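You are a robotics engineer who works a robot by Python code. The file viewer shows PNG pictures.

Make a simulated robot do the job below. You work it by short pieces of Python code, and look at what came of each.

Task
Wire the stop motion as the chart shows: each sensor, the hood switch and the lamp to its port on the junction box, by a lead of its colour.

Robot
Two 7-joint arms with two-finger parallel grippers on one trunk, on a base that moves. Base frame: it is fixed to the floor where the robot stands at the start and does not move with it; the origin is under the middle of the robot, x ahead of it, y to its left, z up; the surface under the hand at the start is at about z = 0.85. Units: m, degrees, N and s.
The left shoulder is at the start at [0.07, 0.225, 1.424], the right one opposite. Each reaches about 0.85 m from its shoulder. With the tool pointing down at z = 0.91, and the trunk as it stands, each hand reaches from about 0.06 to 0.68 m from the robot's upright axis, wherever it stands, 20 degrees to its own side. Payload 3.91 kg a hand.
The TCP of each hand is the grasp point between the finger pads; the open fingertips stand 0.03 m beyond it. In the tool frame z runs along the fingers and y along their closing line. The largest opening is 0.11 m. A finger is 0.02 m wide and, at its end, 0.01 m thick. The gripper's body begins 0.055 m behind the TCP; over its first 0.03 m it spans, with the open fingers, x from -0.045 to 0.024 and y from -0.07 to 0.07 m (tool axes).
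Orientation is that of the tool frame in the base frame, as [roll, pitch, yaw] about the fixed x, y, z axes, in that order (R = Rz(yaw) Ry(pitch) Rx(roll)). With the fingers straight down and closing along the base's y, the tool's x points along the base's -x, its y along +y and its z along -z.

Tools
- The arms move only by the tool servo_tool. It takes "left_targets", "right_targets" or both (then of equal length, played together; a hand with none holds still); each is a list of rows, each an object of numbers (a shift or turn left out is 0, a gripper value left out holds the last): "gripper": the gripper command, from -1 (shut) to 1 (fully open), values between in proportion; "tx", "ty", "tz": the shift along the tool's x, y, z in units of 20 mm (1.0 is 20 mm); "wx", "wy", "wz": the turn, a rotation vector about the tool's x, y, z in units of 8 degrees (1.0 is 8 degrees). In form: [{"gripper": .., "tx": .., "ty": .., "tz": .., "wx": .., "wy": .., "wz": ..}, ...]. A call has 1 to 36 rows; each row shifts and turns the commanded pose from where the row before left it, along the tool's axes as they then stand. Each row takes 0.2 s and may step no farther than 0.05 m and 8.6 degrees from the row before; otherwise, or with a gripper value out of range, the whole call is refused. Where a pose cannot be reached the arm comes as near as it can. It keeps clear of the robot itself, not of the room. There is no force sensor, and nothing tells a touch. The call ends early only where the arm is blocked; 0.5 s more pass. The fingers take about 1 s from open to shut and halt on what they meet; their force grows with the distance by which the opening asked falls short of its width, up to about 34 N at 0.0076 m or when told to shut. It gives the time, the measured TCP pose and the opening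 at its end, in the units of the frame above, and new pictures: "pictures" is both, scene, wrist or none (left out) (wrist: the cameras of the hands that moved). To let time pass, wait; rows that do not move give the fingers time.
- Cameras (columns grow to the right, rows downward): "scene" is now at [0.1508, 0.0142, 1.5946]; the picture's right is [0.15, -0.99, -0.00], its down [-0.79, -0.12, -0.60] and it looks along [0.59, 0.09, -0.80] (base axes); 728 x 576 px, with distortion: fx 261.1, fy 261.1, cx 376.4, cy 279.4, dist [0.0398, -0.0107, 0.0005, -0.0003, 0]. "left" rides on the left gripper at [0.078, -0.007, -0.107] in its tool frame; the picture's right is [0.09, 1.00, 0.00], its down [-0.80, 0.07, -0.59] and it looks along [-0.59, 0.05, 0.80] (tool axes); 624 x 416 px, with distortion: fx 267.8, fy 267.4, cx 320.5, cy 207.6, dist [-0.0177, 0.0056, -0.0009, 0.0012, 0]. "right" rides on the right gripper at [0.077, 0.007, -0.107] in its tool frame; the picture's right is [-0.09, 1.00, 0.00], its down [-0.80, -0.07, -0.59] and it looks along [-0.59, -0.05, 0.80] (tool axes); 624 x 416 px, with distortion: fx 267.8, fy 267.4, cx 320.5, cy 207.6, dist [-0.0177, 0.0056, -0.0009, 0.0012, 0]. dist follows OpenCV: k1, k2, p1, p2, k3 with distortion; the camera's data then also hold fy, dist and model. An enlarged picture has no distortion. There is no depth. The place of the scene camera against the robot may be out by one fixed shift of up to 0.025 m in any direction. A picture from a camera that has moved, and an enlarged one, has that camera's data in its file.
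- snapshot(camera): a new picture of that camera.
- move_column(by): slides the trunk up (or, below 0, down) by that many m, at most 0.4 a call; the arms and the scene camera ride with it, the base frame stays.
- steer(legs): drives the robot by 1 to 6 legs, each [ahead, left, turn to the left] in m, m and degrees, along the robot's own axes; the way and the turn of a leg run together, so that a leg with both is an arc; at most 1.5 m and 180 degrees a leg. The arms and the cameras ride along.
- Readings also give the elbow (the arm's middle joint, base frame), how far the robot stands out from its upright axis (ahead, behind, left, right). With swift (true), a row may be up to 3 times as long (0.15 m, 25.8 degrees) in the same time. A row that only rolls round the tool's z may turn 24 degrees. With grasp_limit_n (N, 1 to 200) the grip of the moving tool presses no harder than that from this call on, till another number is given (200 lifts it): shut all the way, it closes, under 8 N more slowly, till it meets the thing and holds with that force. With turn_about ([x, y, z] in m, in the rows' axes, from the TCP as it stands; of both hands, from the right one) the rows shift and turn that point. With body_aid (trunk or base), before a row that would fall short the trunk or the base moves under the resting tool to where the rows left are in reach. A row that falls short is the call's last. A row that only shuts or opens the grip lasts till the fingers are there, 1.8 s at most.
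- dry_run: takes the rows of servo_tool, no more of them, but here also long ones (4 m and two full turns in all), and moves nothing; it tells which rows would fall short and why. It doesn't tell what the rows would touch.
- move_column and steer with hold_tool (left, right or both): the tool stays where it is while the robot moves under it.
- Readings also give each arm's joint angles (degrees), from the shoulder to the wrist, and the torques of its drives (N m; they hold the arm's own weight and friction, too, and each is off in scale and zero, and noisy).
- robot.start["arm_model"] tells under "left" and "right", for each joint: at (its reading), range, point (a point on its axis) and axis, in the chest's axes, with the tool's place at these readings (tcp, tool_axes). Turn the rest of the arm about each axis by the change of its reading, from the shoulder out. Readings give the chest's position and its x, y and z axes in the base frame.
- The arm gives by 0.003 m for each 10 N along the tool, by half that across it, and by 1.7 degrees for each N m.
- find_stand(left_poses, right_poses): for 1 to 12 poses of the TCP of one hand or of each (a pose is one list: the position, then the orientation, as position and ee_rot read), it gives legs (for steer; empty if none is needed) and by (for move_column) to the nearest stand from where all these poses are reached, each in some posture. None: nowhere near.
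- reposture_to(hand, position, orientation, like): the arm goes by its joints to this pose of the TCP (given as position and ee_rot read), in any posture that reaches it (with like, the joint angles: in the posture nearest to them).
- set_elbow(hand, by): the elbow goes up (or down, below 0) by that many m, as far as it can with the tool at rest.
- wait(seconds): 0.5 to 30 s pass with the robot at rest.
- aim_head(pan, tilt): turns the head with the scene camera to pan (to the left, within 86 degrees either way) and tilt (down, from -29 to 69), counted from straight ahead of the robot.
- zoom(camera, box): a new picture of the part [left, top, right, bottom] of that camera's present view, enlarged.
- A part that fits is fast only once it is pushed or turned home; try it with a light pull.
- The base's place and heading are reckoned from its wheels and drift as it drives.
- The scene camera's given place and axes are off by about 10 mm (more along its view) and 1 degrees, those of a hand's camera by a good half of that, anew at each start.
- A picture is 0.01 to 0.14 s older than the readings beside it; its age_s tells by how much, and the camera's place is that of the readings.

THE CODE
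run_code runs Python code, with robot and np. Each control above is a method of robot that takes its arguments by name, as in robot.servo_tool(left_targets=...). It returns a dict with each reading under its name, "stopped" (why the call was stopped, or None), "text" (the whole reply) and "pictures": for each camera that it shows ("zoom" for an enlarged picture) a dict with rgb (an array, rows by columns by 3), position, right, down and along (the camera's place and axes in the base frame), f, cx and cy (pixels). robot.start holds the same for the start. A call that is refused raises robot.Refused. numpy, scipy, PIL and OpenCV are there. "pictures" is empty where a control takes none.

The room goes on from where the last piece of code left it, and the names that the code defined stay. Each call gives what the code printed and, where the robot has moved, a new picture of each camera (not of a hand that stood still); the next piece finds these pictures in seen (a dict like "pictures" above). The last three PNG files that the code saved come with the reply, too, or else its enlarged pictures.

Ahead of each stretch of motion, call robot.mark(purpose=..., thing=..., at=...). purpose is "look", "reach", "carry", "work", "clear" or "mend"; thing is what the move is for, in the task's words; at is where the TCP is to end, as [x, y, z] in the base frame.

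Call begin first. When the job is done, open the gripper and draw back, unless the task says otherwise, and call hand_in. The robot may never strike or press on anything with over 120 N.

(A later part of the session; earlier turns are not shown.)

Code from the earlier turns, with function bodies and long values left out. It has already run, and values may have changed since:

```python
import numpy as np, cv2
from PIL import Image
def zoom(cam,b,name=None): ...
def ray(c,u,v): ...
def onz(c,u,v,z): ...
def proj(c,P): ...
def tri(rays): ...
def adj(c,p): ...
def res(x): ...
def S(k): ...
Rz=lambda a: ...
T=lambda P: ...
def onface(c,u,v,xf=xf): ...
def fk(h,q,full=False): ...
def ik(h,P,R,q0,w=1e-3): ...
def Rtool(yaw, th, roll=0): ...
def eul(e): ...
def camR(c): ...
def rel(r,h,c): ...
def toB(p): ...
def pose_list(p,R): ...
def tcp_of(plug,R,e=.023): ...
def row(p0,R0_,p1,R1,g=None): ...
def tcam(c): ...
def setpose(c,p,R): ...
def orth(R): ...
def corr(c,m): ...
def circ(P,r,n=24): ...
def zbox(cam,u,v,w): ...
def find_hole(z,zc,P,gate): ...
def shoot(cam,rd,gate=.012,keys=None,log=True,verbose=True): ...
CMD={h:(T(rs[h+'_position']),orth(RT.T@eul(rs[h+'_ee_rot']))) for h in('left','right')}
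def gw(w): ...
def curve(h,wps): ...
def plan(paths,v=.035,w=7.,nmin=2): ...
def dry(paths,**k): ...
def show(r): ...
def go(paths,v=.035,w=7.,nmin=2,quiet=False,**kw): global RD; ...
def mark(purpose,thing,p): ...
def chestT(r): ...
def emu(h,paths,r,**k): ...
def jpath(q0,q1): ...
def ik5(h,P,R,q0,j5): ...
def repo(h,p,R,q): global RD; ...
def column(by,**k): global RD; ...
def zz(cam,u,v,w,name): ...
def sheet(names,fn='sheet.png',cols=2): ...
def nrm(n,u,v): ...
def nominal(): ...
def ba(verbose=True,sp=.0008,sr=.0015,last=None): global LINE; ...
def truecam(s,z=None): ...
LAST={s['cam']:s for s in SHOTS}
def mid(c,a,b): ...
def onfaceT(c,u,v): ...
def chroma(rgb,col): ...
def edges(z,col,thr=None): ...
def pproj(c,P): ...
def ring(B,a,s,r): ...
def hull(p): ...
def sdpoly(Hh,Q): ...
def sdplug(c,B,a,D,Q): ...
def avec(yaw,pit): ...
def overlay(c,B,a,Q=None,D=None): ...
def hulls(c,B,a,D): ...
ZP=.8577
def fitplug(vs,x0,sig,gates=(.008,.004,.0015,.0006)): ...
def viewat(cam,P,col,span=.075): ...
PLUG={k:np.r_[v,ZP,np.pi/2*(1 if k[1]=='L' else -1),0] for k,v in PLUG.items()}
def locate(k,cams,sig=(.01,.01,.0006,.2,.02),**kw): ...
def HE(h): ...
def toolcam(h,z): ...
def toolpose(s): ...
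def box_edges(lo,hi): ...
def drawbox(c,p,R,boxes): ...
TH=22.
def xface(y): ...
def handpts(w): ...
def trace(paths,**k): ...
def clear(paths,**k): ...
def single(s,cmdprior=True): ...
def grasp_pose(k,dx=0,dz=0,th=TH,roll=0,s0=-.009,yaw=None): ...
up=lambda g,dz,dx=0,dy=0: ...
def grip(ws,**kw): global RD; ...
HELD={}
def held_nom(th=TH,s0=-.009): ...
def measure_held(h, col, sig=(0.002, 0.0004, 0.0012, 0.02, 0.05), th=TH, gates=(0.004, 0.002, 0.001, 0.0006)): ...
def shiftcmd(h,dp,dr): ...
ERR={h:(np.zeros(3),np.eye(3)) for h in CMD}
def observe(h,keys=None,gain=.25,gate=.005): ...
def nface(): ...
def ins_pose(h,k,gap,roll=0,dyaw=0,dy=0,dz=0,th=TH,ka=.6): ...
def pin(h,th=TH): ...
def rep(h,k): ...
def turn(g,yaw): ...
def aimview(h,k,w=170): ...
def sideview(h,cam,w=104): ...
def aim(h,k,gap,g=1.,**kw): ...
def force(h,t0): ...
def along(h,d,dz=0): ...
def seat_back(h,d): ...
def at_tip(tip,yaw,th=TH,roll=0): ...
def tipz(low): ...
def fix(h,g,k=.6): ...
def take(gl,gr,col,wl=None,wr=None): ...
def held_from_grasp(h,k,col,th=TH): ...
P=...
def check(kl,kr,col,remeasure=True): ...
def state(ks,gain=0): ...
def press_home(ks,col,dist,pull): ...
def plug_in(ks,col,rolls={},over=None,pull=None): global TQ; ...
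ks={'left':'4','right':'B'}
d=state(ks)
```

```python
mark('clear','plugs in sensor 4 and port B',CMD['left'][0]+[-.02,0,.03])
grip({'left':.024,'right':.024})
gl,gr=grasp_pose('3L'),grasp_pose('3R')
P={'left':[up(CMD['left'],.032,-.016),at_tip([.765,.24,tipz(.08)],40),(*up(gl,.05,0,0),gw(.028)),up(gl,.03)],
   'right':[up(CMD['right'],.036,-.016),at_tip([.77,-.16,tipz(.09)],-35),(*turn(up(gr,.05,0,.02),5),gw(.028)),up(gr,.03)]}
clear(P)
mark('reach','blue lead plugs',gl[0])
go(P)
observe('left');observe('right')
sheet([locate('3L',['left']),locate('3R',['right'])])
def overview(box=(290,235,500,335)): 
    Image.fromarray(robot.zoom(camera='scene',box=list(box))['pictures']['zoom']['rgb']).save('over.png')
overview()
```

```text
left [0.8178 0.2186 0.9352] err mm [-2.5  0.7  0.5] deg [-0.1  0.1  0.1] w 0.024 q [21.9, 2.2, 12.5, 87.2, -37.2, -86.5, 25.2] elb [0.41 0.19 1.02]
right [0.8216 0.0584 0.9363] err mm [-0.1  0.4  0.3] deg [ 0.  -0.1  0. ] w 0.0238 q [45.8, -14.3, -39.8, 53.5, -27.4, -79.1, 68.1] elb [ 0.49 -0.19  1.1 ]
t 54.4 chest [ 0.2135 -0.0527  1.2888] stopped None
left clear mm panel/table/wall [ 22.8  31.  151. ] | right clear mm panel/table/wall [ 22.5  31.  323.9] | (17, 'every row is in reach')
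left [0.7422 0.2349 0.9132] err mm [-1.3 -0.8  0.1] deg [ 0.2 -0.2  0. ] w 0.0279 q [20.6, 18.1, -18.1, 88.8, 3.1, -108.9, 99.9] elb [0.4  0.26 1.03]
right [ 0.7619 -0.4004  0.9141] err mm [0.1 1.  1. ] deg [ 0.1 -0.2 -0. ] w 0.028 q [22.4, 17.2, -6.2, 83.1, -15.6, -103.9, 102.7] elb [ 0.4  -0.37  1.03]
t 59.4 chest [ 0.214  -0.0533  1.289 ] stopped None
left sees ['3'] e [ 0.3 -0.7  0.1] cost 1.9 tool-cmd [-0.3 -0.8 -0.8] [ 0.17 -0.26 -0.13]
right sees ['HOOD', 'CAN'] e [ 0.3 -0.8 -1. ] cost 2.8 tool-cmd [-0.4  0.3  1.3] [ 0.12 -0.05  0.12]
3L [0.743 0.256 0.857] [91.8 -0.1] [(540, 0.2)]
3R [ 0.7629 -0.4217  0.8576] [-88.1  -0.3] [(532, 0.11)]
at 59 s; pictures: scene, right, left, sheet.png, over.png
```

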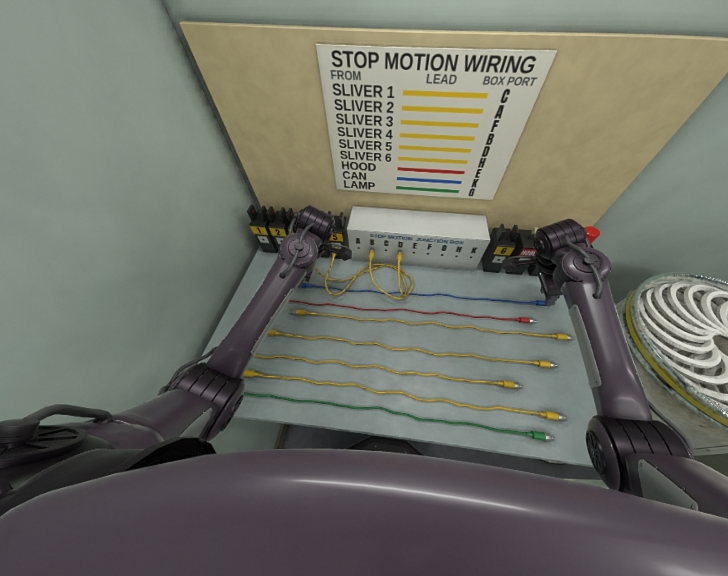

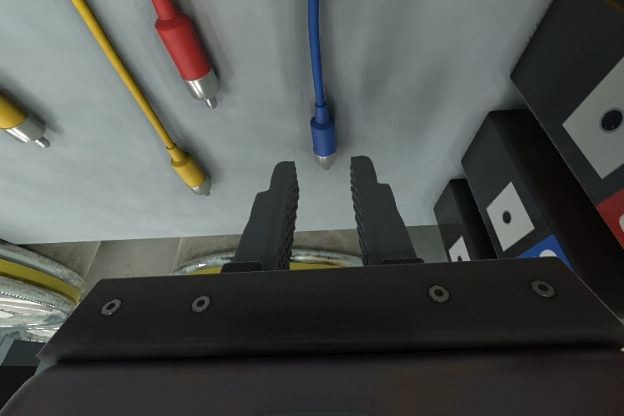

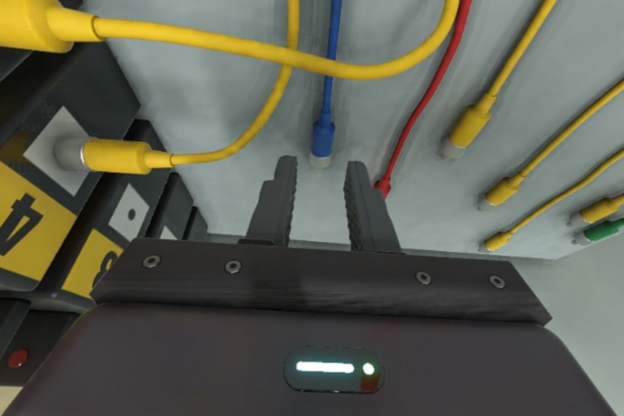

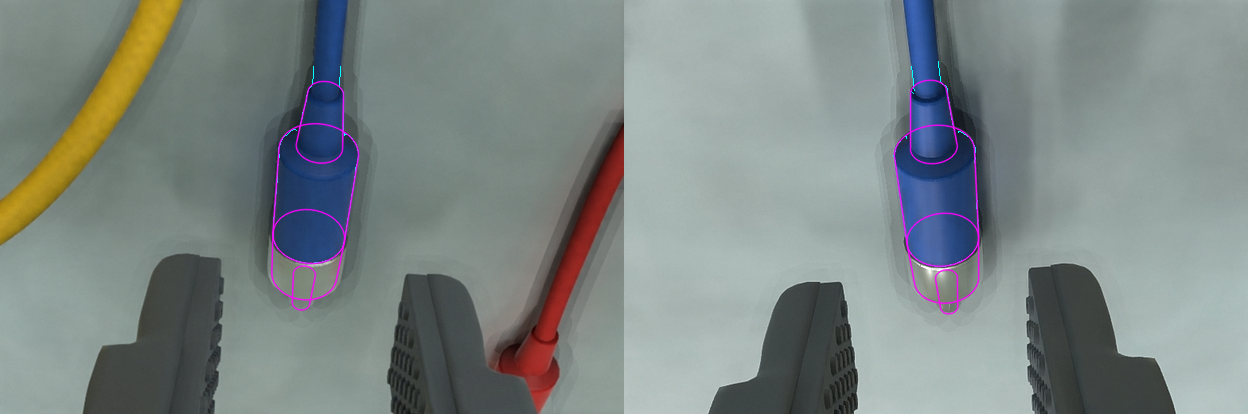

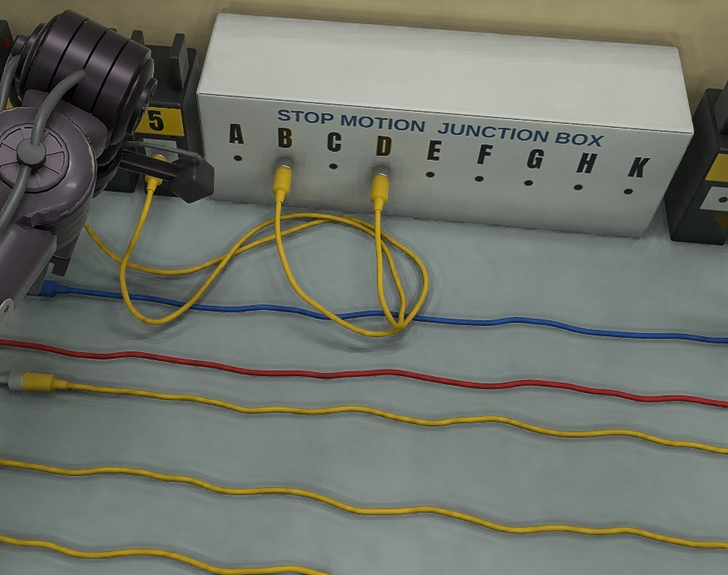

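```python
mark('reach','blue lead plugs',grasp_pose('3L')[0])
take(grasp_pose('3L'),grasp_pose('3R'),'b')
sheet([held_from_grasp('left','3L','b'),held_from_grasp('right','3R','b')])
P={'left':[up(CMD['left'],.028,-.018,-.002),at_tip([.635,.215,tipz(.065)],80,15),at_tip([.67,-.02,tipz(.09)],35,TH,-10),ins_pose('left','K',.06,dyaw=8,dy=.03,dz=.015,roll=-20),ins_pose('left','K',.03,roll=-20),ins_pose('left','K',.009,roll=-20)],
   'right':[up(CMD['right'],.028,0,.002),at_tip([.765,-.405,tipz(.06)],-95),at_tip([.775,-.415,tipz(.06)],-55),ins_pose('right','CAN',.04,dyaw=-10),ins_pose('right','CAN',.025),ins_pose('right','CAN',.009)]}
clear(P)
tr=trace(P);print([round(float(np.linalg.norm((a[0]+a[1][:,2]*.03)-(b[0]+b[1][:,2]*.03))),3) for a,b in zip(tr['left'],tr['right'])])
```

```text
left clear mm panel/table/wall [ 52.2   1.3 182.7] | right clear mm panel/table/wall [ 37.9   0.5 697.5] | (4, 'every row is in reach')
left [0.7422 0.235  0.8832] err mm [-1.5 -1.  -0.2] deg [ 0.2 -0.1 -0. ] w 0.013 q [19.6, 17.9, -19.1, 85.3, 3.8, -104.7, 100.4] elb [0.39 0.26 1.02]
right [ 0.7624 -0.403   0.8825] err mm [ 0.  -1.4 -0.1] deg [-0.   0.1 -0.1] w 0.0131 q [21.8, 17.9, -8.3, 79.2, -14.5, -99.4, 103.8] elb [ 0.41 -0.36  1.03]
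t 61.5 chest [ 0.2141 -0.0533  1.289 ] stopped None
left sees ['3'] e [-0.1 -0.6  0.2] cost 1.1 tool-cmd [-0.8 -0.3 -0.4] [ 0.13 -0.11 -0.1 ]
left prior [-0.08  0.    0.08] -0.1
left held: d vs nominal [-0.68 -0.18  0.18] [-0.1 -0. ] [(628, 0.41)]
right sees [] e [ 0.1 -0.4 -0.6] cost 1.6 tool-cmd [-0.3 -0.6  0.6] [ 0.08  0.13 -0.17]
right prior [-0.69  0.   -0.13] 0.1
right held: d vs nominal [ 0.21 -0.19  0.09] [0.1 0.4] [(665, 0.65)]
left clear mm panel/table/wall [ 28.   18.6 184. ] | right clear mm panel/table/wall [ 28.9  18.3 689.4] | (21, 'every row is in reach')
[0.659, 0.654, 0.647, 0.639, 0.625, 0.602, 0.57, 0.533, 0.494, 0.456, 0.421, 0.392, 0.362, 0.332, 0.303, 0.276, 0.25, 0.228, 0.21, 0.204, 0.204]
at 62 s; pictures: scene, right, left, sheet.png
```

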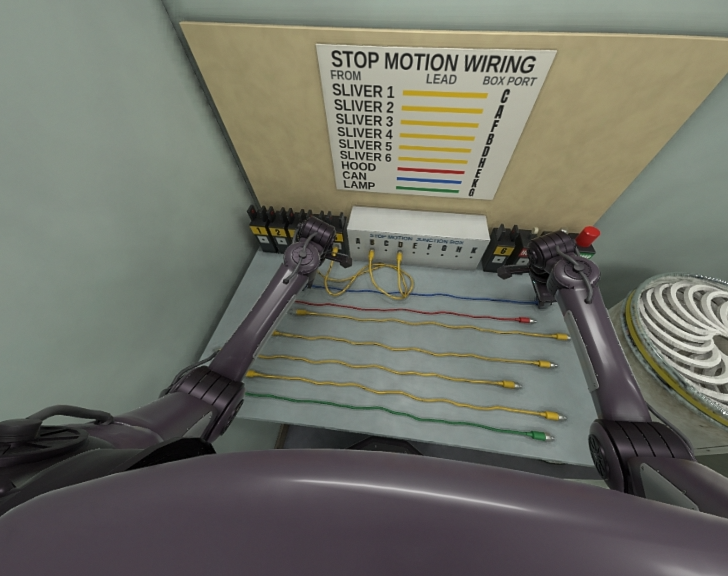

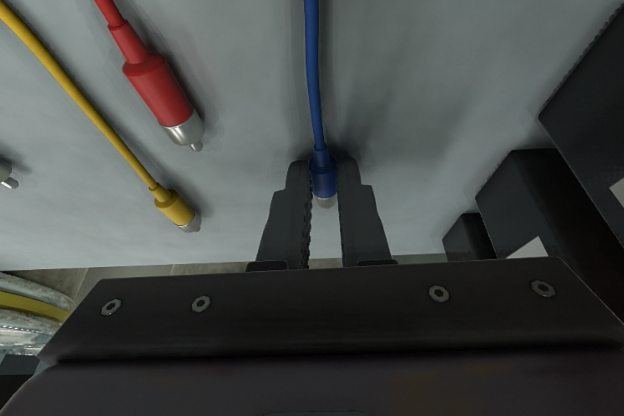

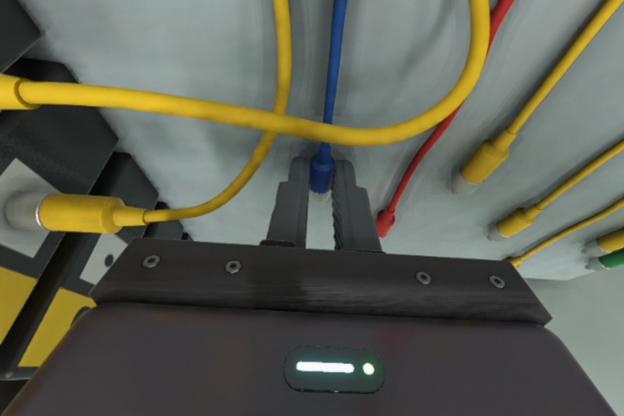

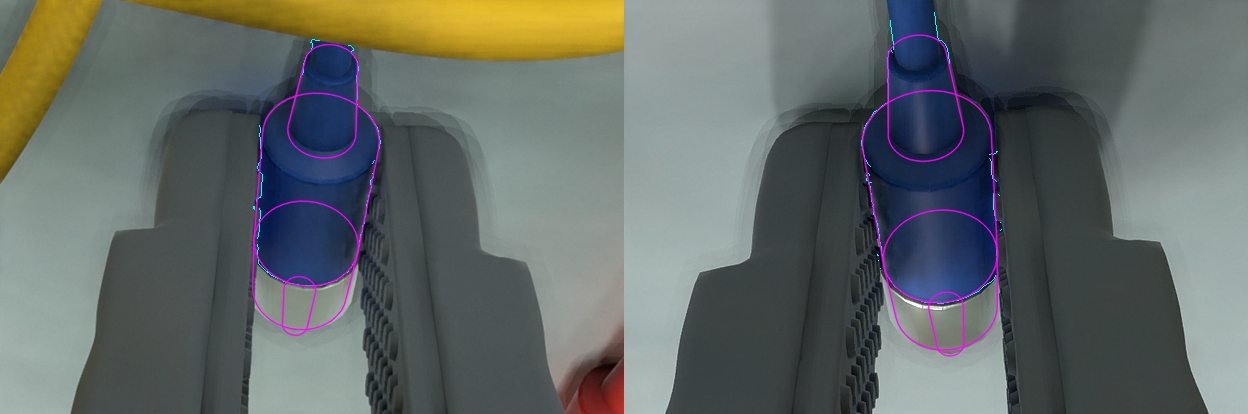

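```python
P1={'left':[up(CMD['left'],.028,-.018,-.002),at_tip([.625,.226,tipz(.06)],90,15)],'right':[up(CMD['right'],.028,-.002,.001),at_tip([.755,-.41,tipz(.055)],-88)]}
clear(P1)
mark('carry','blue lead to port K and the can sensor',P['left'][-1][0])
go(P1);overview((250,235,580,350))
```

```text
left clear mm panel/table/wall [ 60.2  16.8 184. ] | right clear mm panel/table/wall [ 38.9  16.5 694.7] | (6, 'left hand would fall short: row 5 (row 5: joint 6 at its end (1 is at the shoulder); short by 0.017 m and 1.0 degrees; another posture of the arm reaches the last pose; with body_aid the robot looks for a place from which the rows are in reach)')
Traceback (most recent call last):
  File "code52", line 4, in <module>
    go(P1);overview((250,235,580,350))
    ~~^^^^
  File "code16", line 38, in go
    if 'every row is in reach' not in t or 'fall short' in t: raise RuntimeError(t)
                                                              ^^^^^^^^^^^^^^^^^^^^^
RuntimeError: left hand would fall short: row 5 (row 5: joint 6 at its end (1 is at the shoulder); short by 0.017 m and 1.0 degrees; another posture of the arm reaches the last pose; with body_aid the robot looks for a place from which the rows are in reach)
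at 62 s; pictures: scene
```

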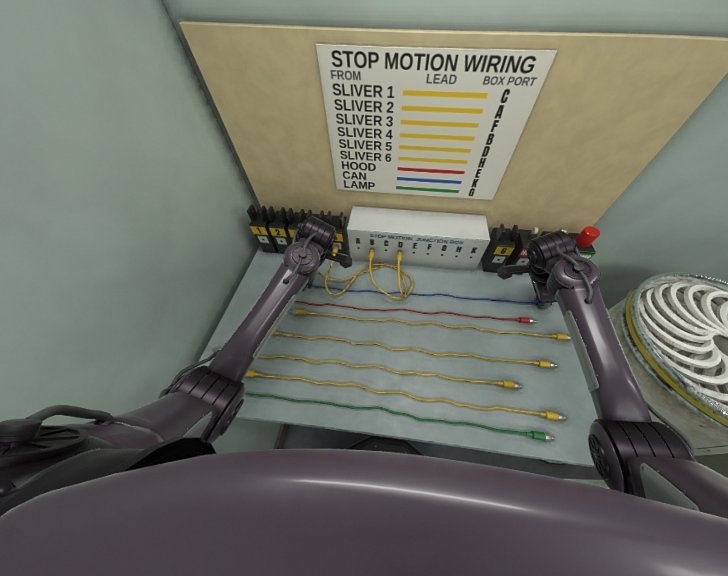

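```python
P1={'left':[up(CMD['left'],.025,-.018,-.002),at_tip([.625,.226,tipz(.058)],78,15)],'right':[up(CMD['right'],.028,-.002,.001),at_tip([.755,-.41,tipz(.055)],-88)]}
clear(P1)
go(P1);overview((250,235,580,350))
```

```text
left clear mm panel/table/wall [ 63.6  19.5 183.7] | right clear mm panel/table/wall [ 39.3  21.7 694.7] | (5, 'every row is in reach')
left [0.6214 0.2219 0.9402] err mm [-2.   3.5 -1. ] deg [0.  0.2 0.2] w 0.013 q [-3.7, 15.3, -5.7, 120.0, -0.5, -113.4, 86.0] elb [0.28 0.25 1.  ]
right [ 0.7556 -0.3976  0.9356] err mm [ 1.   1.2 -1.5] deg [ 0.1  0.1 -0.3] w 0.0002 q [22.1, 16.8, -5.2, 87.0, -14.7, -107.7, 100.8] elb [ 0.4  -0.36  1.03]
t 63.0 chest [ 0.2123 -0.0535  1.2893] stopped None
at 63 s; pictures: scene, right, left, over.png
```

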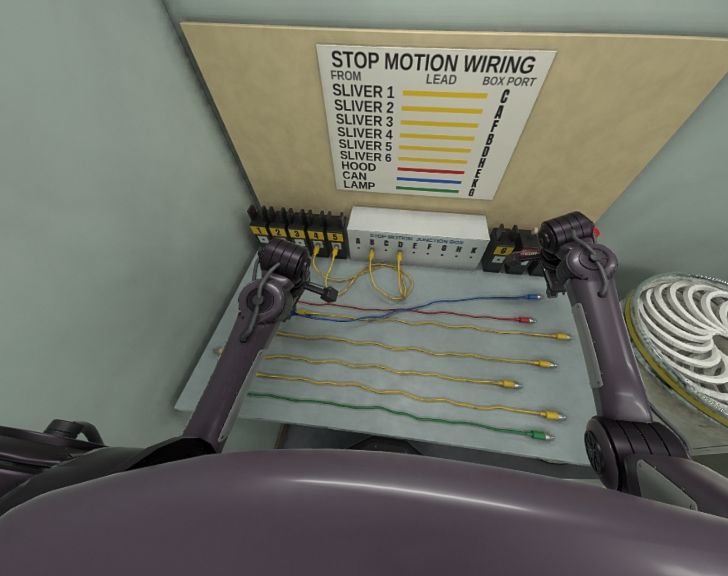

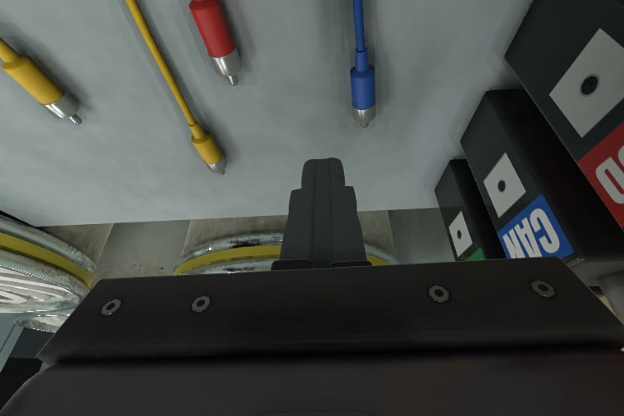

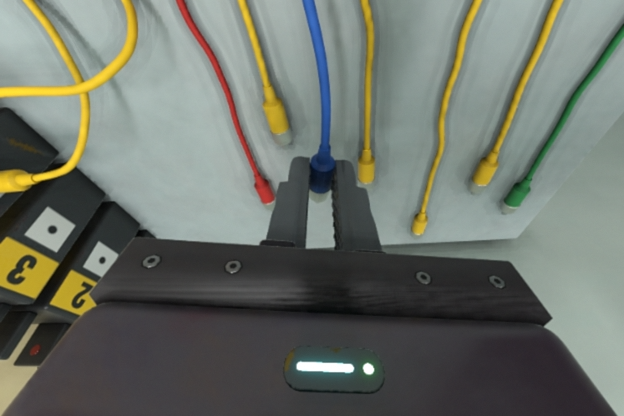

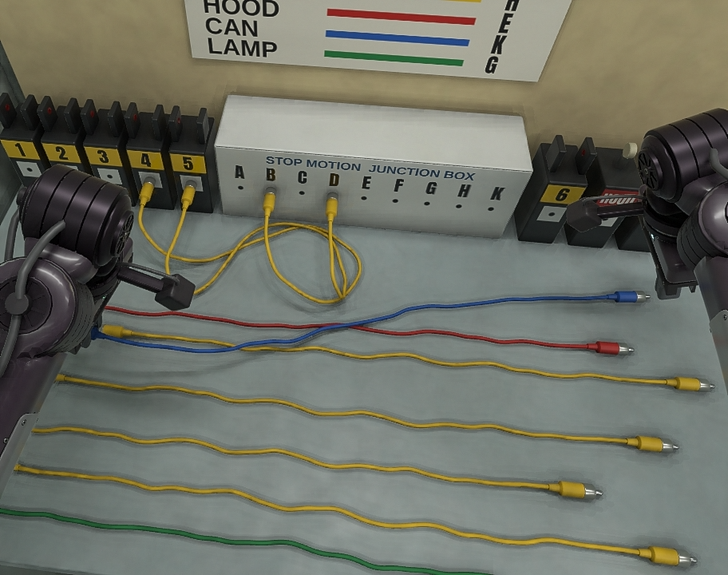

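```python
observe('right');observe('left')
c=truecam(LAST['right']);p=onz(c,363,108,.8574+.004);print(p)
PLUG['3R']=np.r_[p[:2],ZP,-np.pi/2,0]
sheet([locate('3R',['right']),measure_held('left','b',sig=(.004,.0004,.002,.02,.1))])
```

```text
right sees ['HOOD', 'CAN', 'LAMP'] e [-0.8 -0.5 -1.8] cost 3.6 tool-cmd [ 0.6  0.3 -0.5] [ 0.04  0.1  -0.28]
left sees ['2', '3'] e [-0.4  0.9  1.3] cost 3.0 tool-cmd [-1.2  2.4 -1.7] [0.06 0.21 0.17]
[ 0.7814 -0.4051  0.8614]
3R [ 0.7815 -0.4038  0.8577] [-82.7  -0.3] [(604, 0.11)]
left held: d vs nominal [ 0.54 -0.2  -0.53] [-0.4  2.2] [(669, 0.46)]
at 63 s; pictures: sheet.png
```

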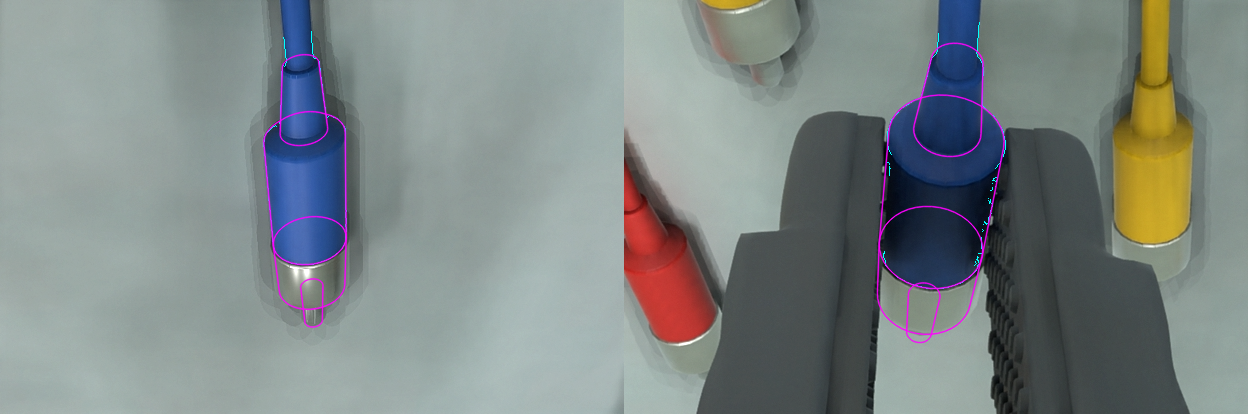

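```python
HELD['left']=np.r_[held_nom()[0]+[-.0005,-.0002,.0001],0,0]
gr=grasp_pose('3R',dz=-.0004)
mark('mend','blue lead, right plug',gr[0])
P={'right':[(*up(gr,.045,-.008),gw(.028)),(*up(gr,.028),gw(.028))]};clear(P,v=.012)
go(P,v=.012);observe('right');im=locate('3R',['right'])
gr=grasp_pose('3R',dz=-.0004);P={'right':[fix('right',gr,.5)]};clear(P,v=.015)
if RD['right_gripper_width']>.025:
    go(P,v=.015,quiet=True);grip({'right':0})
    sheet([im,held_from_grasp('right','3R','b')])
```

```text
right clear mm panel/table/wall [ 20.   28.6 678.4] | (5, 'every row is in reach')
left [0.6214 0.2213 0.9403] err mm [-1.7  2.3 -0.5] deg [0.1 0.1 0.2] w 0.013 q [-3.8, 15.4, -5.8, 120.1, -0.5, -113.5, 86.1] elb [0.28 0.25 1.  ]
right [ 0.7807 -0.382   0.9097] err mm [ 1.8  1.8 -1. ] deg [ 0.2 -0.1 -0. ] w 0.0281 q [25.1, 16.5, -9.4, 79.9, -15.4, -101.4, 99.8] elb [ 0.42 -0.36  1.04]
t 64.5 chest [ 0.2127 -0.0535  1.2893] stopped None
right sees ['HOOD', 'CAN'] e [-1.3 -0.3 -0.9] cost 5.4 tool-cmd [ 0.7 -0.   0.5] [ 0.03 -0.   -0.07]
3R [ 0.7815 -0.4035  0.8578] [-82.7  -0.2] [(561, 0.13)]
right clear mm panel/table/wall [ 20.    0.4 678.1] | (3, 'every row is in reach')
left [0.6214 0.2213 0.9403] err mm [-1.7  2.3 -0.5] deg [0.1 0.1 0.2] w 0.013 q [-3.7, 15.4, -5.8, 120.1, -0.5, -113.5, 86.1] elb [0.28 0.25 1.  ]
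right [ 0.7795 -0.3829  0.8806] err mm [ 0.8  0.5 -1.9] deg [0.1 0.1 0.3] w 0.0128 q [24.2, 17.1, -11.2, 76.9, -14.5, -97.3, 100.4] elb [ 0.41 -0.36  1.03]
t 66.2 chest [ 0.2126 -0.0535  1.2893] stopped None
right sees ['HOOD'] e [ 0.6  0.3 -0.3] cost 2.8 tool-cmd [ 0.  -0.3  0.1] [0.07 0.05 0.3 ]
right prior [-0.24  0.    0.52] 0.1
right held: d vs nominal [-0.12 -0.04  0.63] [0.4 0.2] [(845, 0.46)]
at 66 s; pictures: scene, right, sheet.png
```

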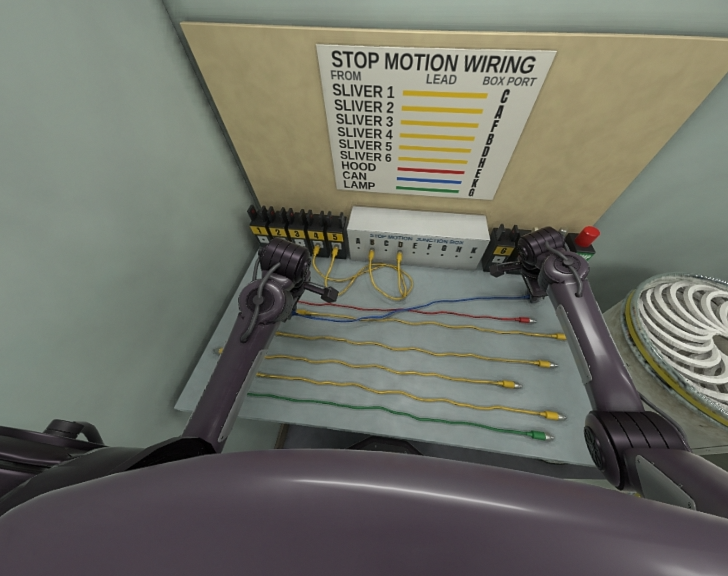

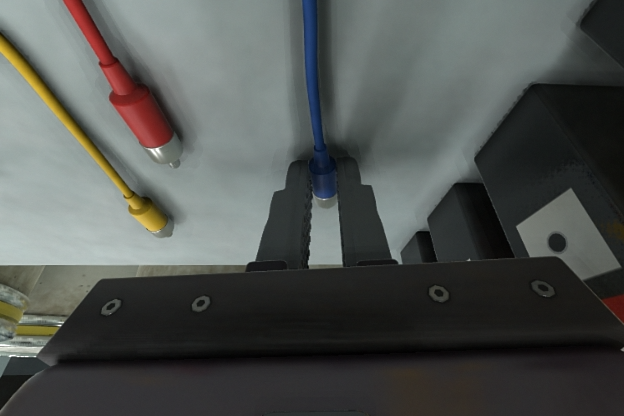

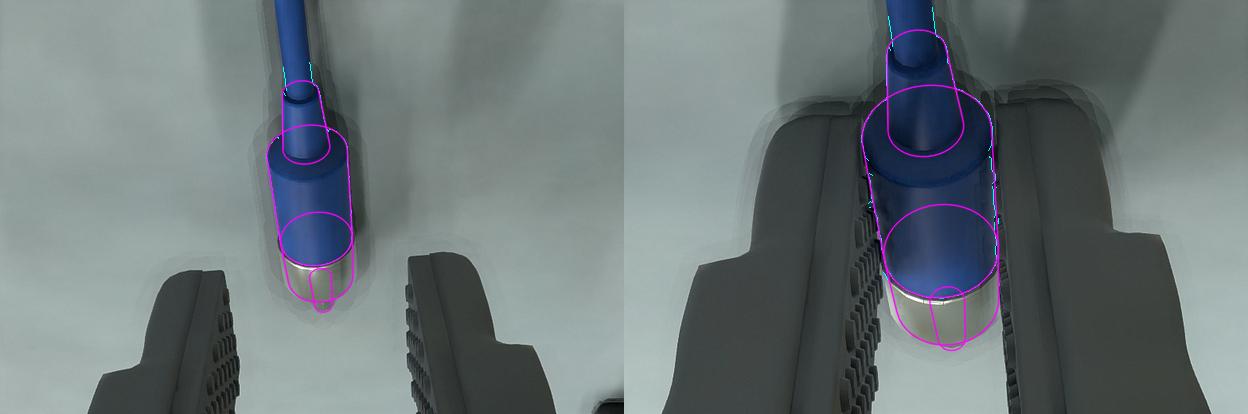

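```python
P={'left':[at_tip([.635,.15,tipz(.08)],62,17,-3),at_tip([.68,-.03,tipz(.095)],32,TH,-10),ins_pose('left','K',.06,dyaw=8,dy=.03,dz=.015,roll=-20),ins_pose('left','K',.03,roll=-20),ins_pose('left','K',.009,roll=-20)],
   'right':[up(CMD['right'],.028,-.003,.002),at_tip([.775,-.405,tipz(.055)],-50),ins_pose('right','CAN',.04,dyaw=-10),ins_pose('right','CAN',.025),ins_pose('right','CAN',.009)]}
clear(P,v=.03)
mark('carry','blue lead to port K and the can sensor',P['left'][-1][0])
go(P,v=.03)
check('K','CAN','b')
```

```text
left clear mm panel/table/wall [ 28.2  50.4 196.3] | right clear mm panel/table/wall [ 20.9   7.3 676.2] | (18, 'every row is in reach')
left [ 0.8083 -0.2142  0.9355] err mm [-0.7 -0.5  1.5] deg [-0.1  0.2 -0. ] w 0.013 q [41.0, -13.4, -35.7, 58.1, -34.7, -64.3, 79.5] elb [0.48 0.09 1.08]
right [ 0.811  -0.4279  0.9345] err mm [ 1.3 -0.4 -0.6] deg [0.2 0.2 0.2] w 0.0127 q [28.3, 9.8, 25.8, 77.2, -65.3, -83.2, 38.0] elb [ 0.43 -0.34  1.04]
t 71.3 chest [ 0.2132 -0.0556  1.2874] stopped None
left sees ['G', 'K', '6', 'HOOD', 'CAN'] e [-1.9 -0.5  1.1] cost 5.7 tool-cmd [-0.8 -1.3  1.3] [-0.07  0.17 -0.17]
left held: d vs nominal [-0.65 -0.17  0.15] [0.2 0.1] [(631, 0.42)]
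left K pin tip rel. hole mm [-10.   -1.3   1.3] axis yaw/pitch [ 0.1 -0.2]
right sees ['6', 'HOOD', 'CAN', 'LAMP'] e [-0.9 -0.7 -0.9] cost 5.8 tool-cmd [-0.5  0.   0.3] [0.12 0.07 0.05]
right held: d vs nominal [-0.23 -0.03  0.68] [0.1 0.2] [(758, 0.59)]
right CAN pin tip rel. hole mm [-9.7  0.   0.3] axis yaw/pitch [-0.  0.]
at 71 s; pictures: scene, right, left, sheet.png
```

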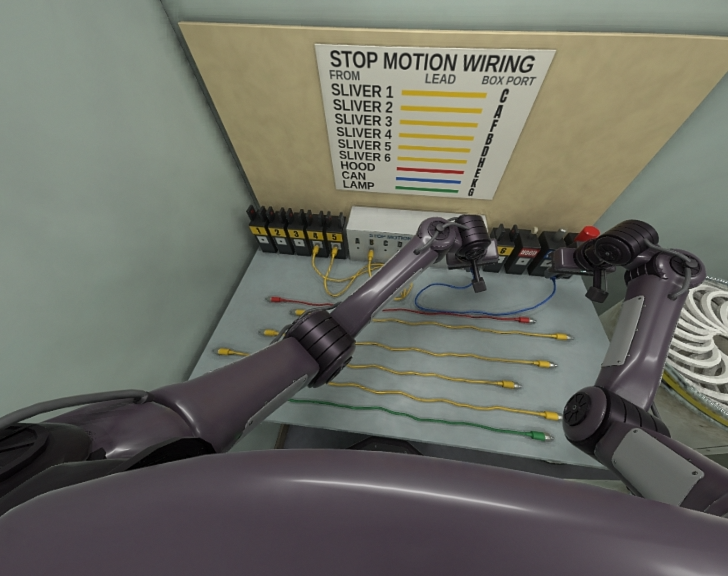

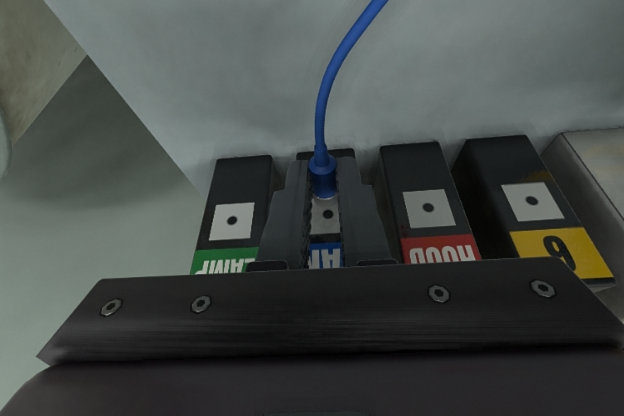

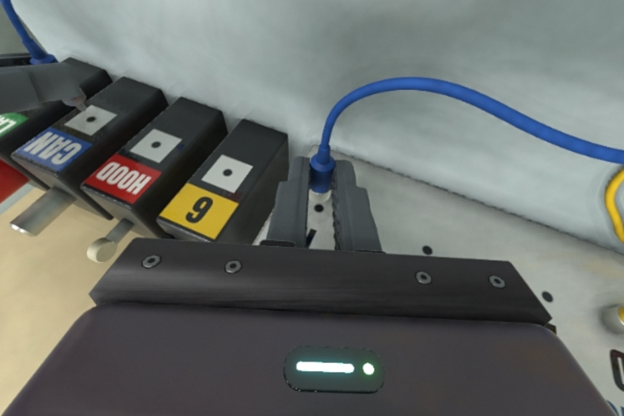

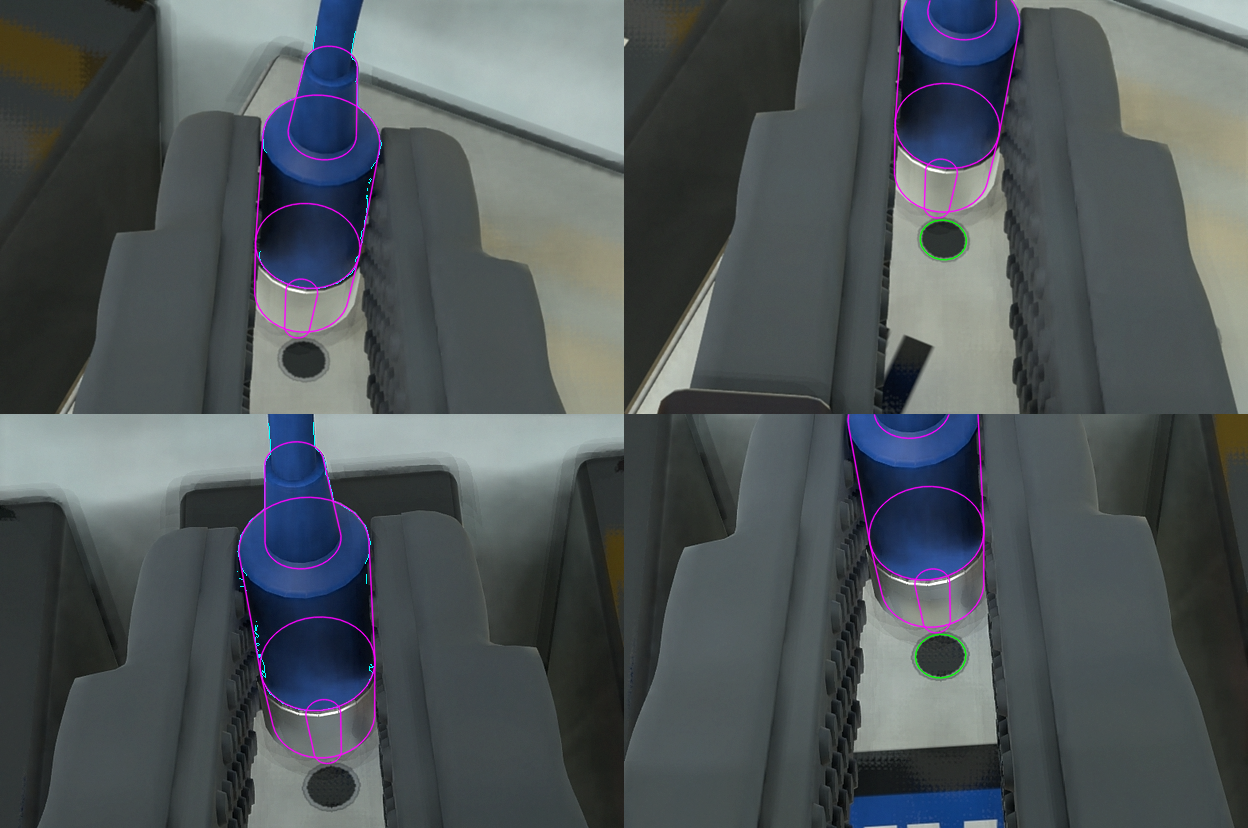

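```python
print(dry({'left':[aim('left','K',-.02,roll=-20)],'right':[aim('right','CAN',-.02)]}))
plug_in({'left':'K','right':'CAN'},'b',rolls={'left':-20})
```

```text
(2, 'every row is in reach')
left 3 tool-cmd [-6.1 -0.6  1.5] F [12.5 -3.1 -2.3] left K pin tip rel. hole mm [4.3 0.1 0.6] axis yaw/pitch [-0.2 -0. ]
right 3 tool-cmd [-5.8  0.1  0.4] F [14.7 -3.7 -2.4] right CAN pin tip rel. hole mm [4.4 0.1 0. ] axis yaw/pitch [ 0.2 -0.1]
left 4 tool-cmd [-10.5  -0.7   2.1] F [18.9 -3.3 -1.3] left K pin tip rel. hole mm [8.8 0.1 0.5] axis yaw/pitch [-0.2 -0.3]
right 3 tool-cmd [-10.1  -0.1   1.1] F [22.9 -4.6 -3.6] right CAN pin tip rel. hole mm [ 8.9 -0.  -0.1] axis yaw/pitch [ 0.3 -0.6]
left held: d vs nominal [-0.67 -0.12  0.17] [0.2 0.2] [(664, 0.33)]
right held: d vs nominal [-0.33  0.    0.81] [0.2 0.7] [(713, 0.83)]
left K pin tip rel. hole mm [8.7 0.1 0.6] axis yaw/pitch [-0.2 -0.2]
right CAN pin tip rel. hole mm [8.9 0.1 0.2] axis yaw/pitch [ 0.4 -0.2]
left 3 tool-cmd [ 3.  -0.7  1.4] F [-7.2  1.2 -0.8] left K pin tip rel. hole mm [8.8 0.2 0.6] axis yaw/pitch [0.3 0.8]
right 3 tool-cmd [2.8 0.1 0.3] F [-0.7 -0.8 -2.7] right CAN pin tip rel. hole mm [8.7 0.1 0.3] axis yaw/pitch [0.3 1.1]
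HOLDS
at 75 s; pictures: scene, right, left, sheet.png
```

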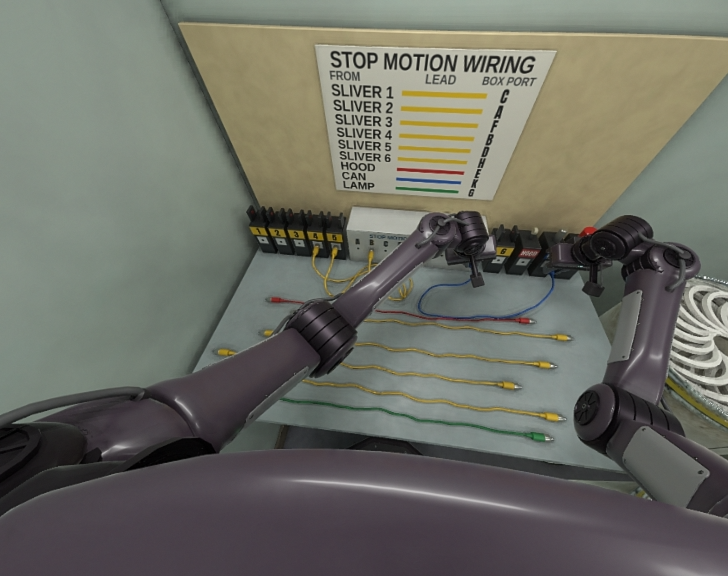

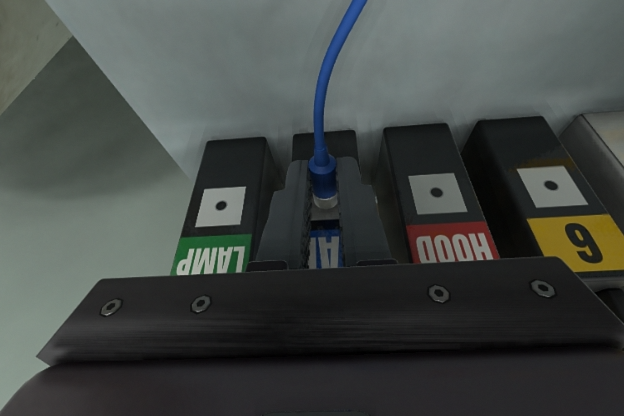

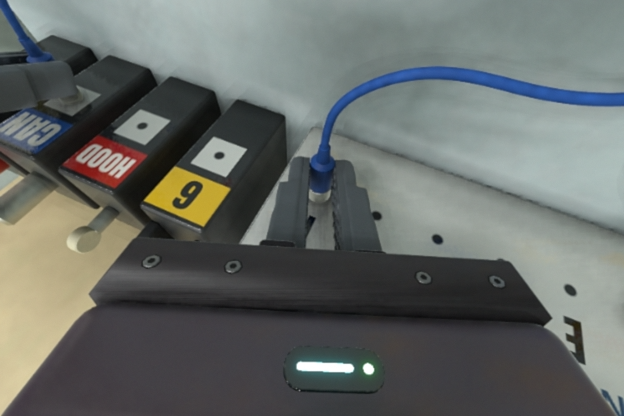

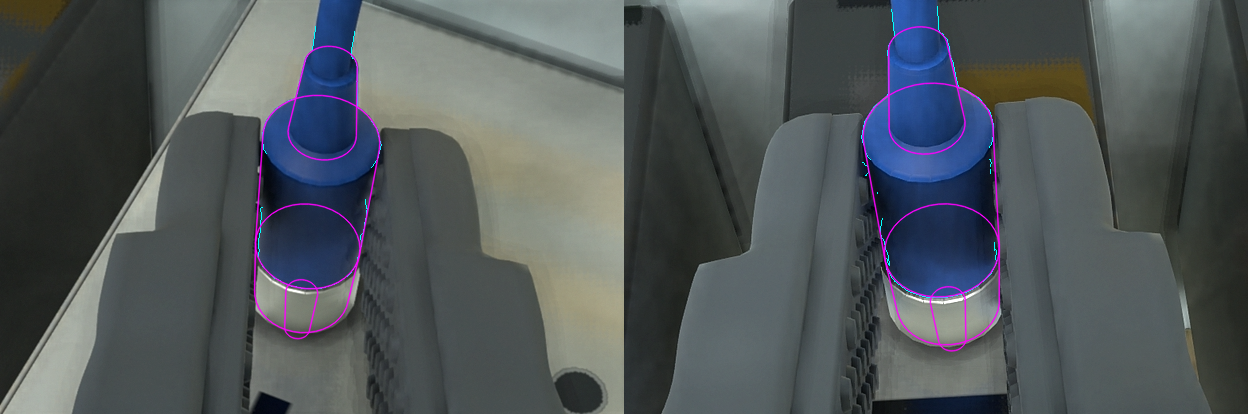

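```python
observe('scene');ims=[locate(k,['scene'],sig=(.01,.01,.0002,.2,.01)) for k in('4L','4R','5R','6R','7R','8R','9R','7L','6L')]
overview((390,255,580,360))
```

```text
4L [0.6875 0.3106 0.8577] [91.4 -0. ] [(234, 0.31)]
4R [ 0.705  -0.367   0.8577] [-87.6  -0. ] [(244, 0.42)]
5R [ 0.6692 -0.4459  0.8577] [-88.5  -0. ] [(264, 0.32)]
6R [ 0.5938 -0.3871  0.8577] [-89.7  -0. ] [(287, 0.15)]
7R [ 0.5365 -0.2984  0.8577] [-89.6  -0. ] [(303, 0.1)]
8R [ 0.485  -0.3744  0.8577] [-90.5  -0. ] [(335, 0.1)]
9R [ 0.4448 -0.3388  0.8577] [-90.3  -0. ] [(333, 0.25)]
7L [0.5328 0.3798 0.8577] [90.2 -0.1] [(278, 0.16)]
6L [0.5915 0.2908 0.8577] [90. -0.] [(136, 0.06)]
at 75 s; pictures: over.png
```

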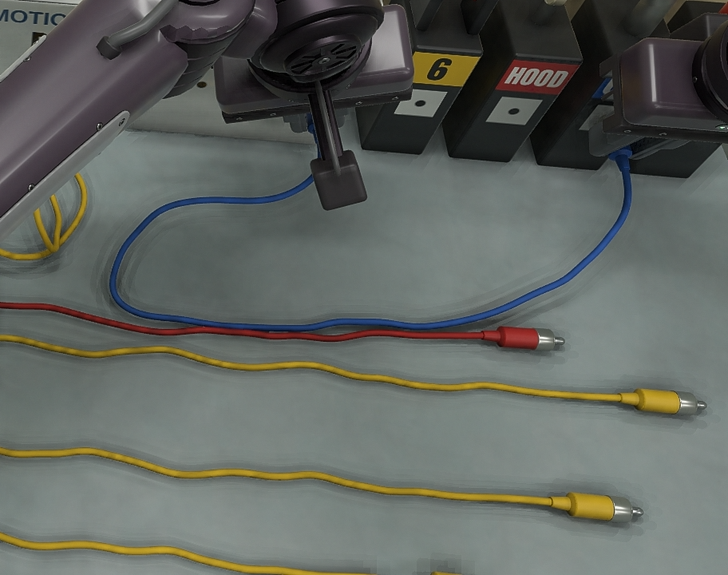

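```python
def out_of(h,d=.036): return (CMD[h][0]-CMD[h][1][:,2]*d,CMD[h][1])
def short(t):
    import re
    return 'ok' if 'fall short' not in t else ' | '.join(re.findall(r'(\w+) hand would fall short: (row [\d, ]+) \(row \d+: ([^;]+); short by ([\d.]+)',t).__iter__().__class__ and [' '.join(m) for m in re.findall(r'(\w+) hand would fall short: (row [\d, ]+) \(row \d+: ([^;]+); short by ([\d.]+)',t)])
for n in '456789':
    for dc in(0,.04,.08,.13):
        gl,gr=grasp_pose(n+'L'),grasp_pose(n+'R');gl=up(gl,-dc);gr=up(gr,-dc)
        P={'left':[out_of('left'),at_tip([.73,.05,tipz(.09)-dc/2],35),turn(up(gl,.05,0,-.02),-8),up(gl,.03),gl],
           'right':[out_of('right'),at_tip([.76,-.41,tipz(.085)-dc/2],-40),turn(up(gr,.05,0,0),8),up(gr,.03),gr]}
        print(n,dc,short(dry(P)[1]))
```

```text
4 0 ok
4 0.04 ok
4 0.08 ok
4 0.13 ok
5 0 ok
5 0.04 ok
5 0.08 ok
5 0.13 ok
6 0 ok
6 0.04 ok
6 0.08 ok
6 0.13 ok
7 0 right row 19 joint 6 at its end (1 is at the shoulder) 0.01
7 0.04 ok
7 0.08 ok
7 0.13 ok
8 0 ok
8 0.04 ok
8 0.08 ok
8 0.13 ok
9 0 left row 18, 19 the arm would meet the robot's body 0.018
9 0.04 ok
9 0.08 ok
9 0.13 ok
at 75 s; pictures: scene
```

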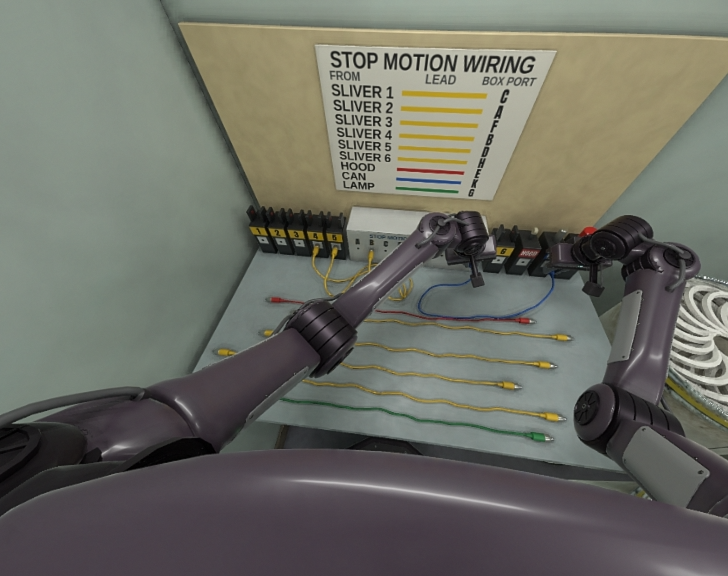

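```python
mark('clear','plugs in port K and the can sensor',out_of('left')[0])
grip({'left':.024,'right':.024})
gl,gr=grasp_pose('4L'),grasp_pose('4R')
P={'left':[out_of('left'),at_tip([.73,.05,tipz(.09)],35),(*turn(up(gl,.05,0,-.02),-8),gw(.028)),up(gl,.03)],
   'right':[out_of('right'),at_tip([.76,-.40,tipz(.085)],-40),turn(up(gr,.05,0,0),8),up(gr,.03)]}
clear(P,v=.04)
mark('reach','red lead plugs',gl[0])
go(P,v=.04)
observe('left');observe('right')
sheet([locate('4L',['left']),locate('4R',['right'])])
```

```text
left [ 0.8226 -0.214   0.9338] err mm [-1.  -1.1  1.1] deg [-0.1 -0.   0.2] w 0.0241 q [43.8, -13.5, -36.2, 53.7, -34.2, -61.4, 79.4] elb [0.49 0.09 1.09]
right [ 0.8254 -0.4274  0.934 ] err mm [ 0.8  0.1 -0.4] deg [-0.3  0.1  0.1] w 0.0236 q [29.7, 12.4, 21.6, 73.6, -61.3, -80.3, 37.0] elb [ 0.44 -0.35  1.05]
t 76.2 chest [ 0.2139 -0.056   1.2893] stopped None
left clear mm panel/table/wall [ 21.8  31.  128.6] | right clear mm panel/table/wall [ 22.2  31.  641.3] | (17, 'every row is in reach')
left [0.6864 0.2903 0.914 ] err mm [-1.6 -0.   0.9] deg [-0.1 -0.  -0.1] w 0.0278 q [8.6, 13.9, 3.2, 99.8, -26.6, -109.7, 111.5] elb [0.34 0.24 1.  ]
right [ 0.7036 -0.3457  0.912 ] err mm [-0.6  1.1 -1.1] deg [-0.3  0.1  0.4] w 0.0236 q [12.6, 12.0, -4.6, 96.7, -28.5, -110.4, 115.9] elb [ 0.36 -0.34  1.01]
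t 80.7 chest [ 0.2117 -0.0522  1.289 ] stopped None
left sees ['1', '2'] e [-0.4 -0.5  0. ] cost 1.4 tool-cmd [-0.5 -0.1  0.2] [-0.2  0.  -0.1]
right sees [] e [-0.1  0.3 -0.9] cost 1.9 tool-cmd [-0.4  0.6  0.5] [-0.29  0.11  0.38]
4L [0.6879 0.3104 0.8574] [91.5  0. ] [(555, 0.19)]
4R [ 0.705  -0.3668  0.8584] [-87.9   0.3] [(556, 0.19)]
at 81 s; pictures: scene, right, left, sheet.png
```

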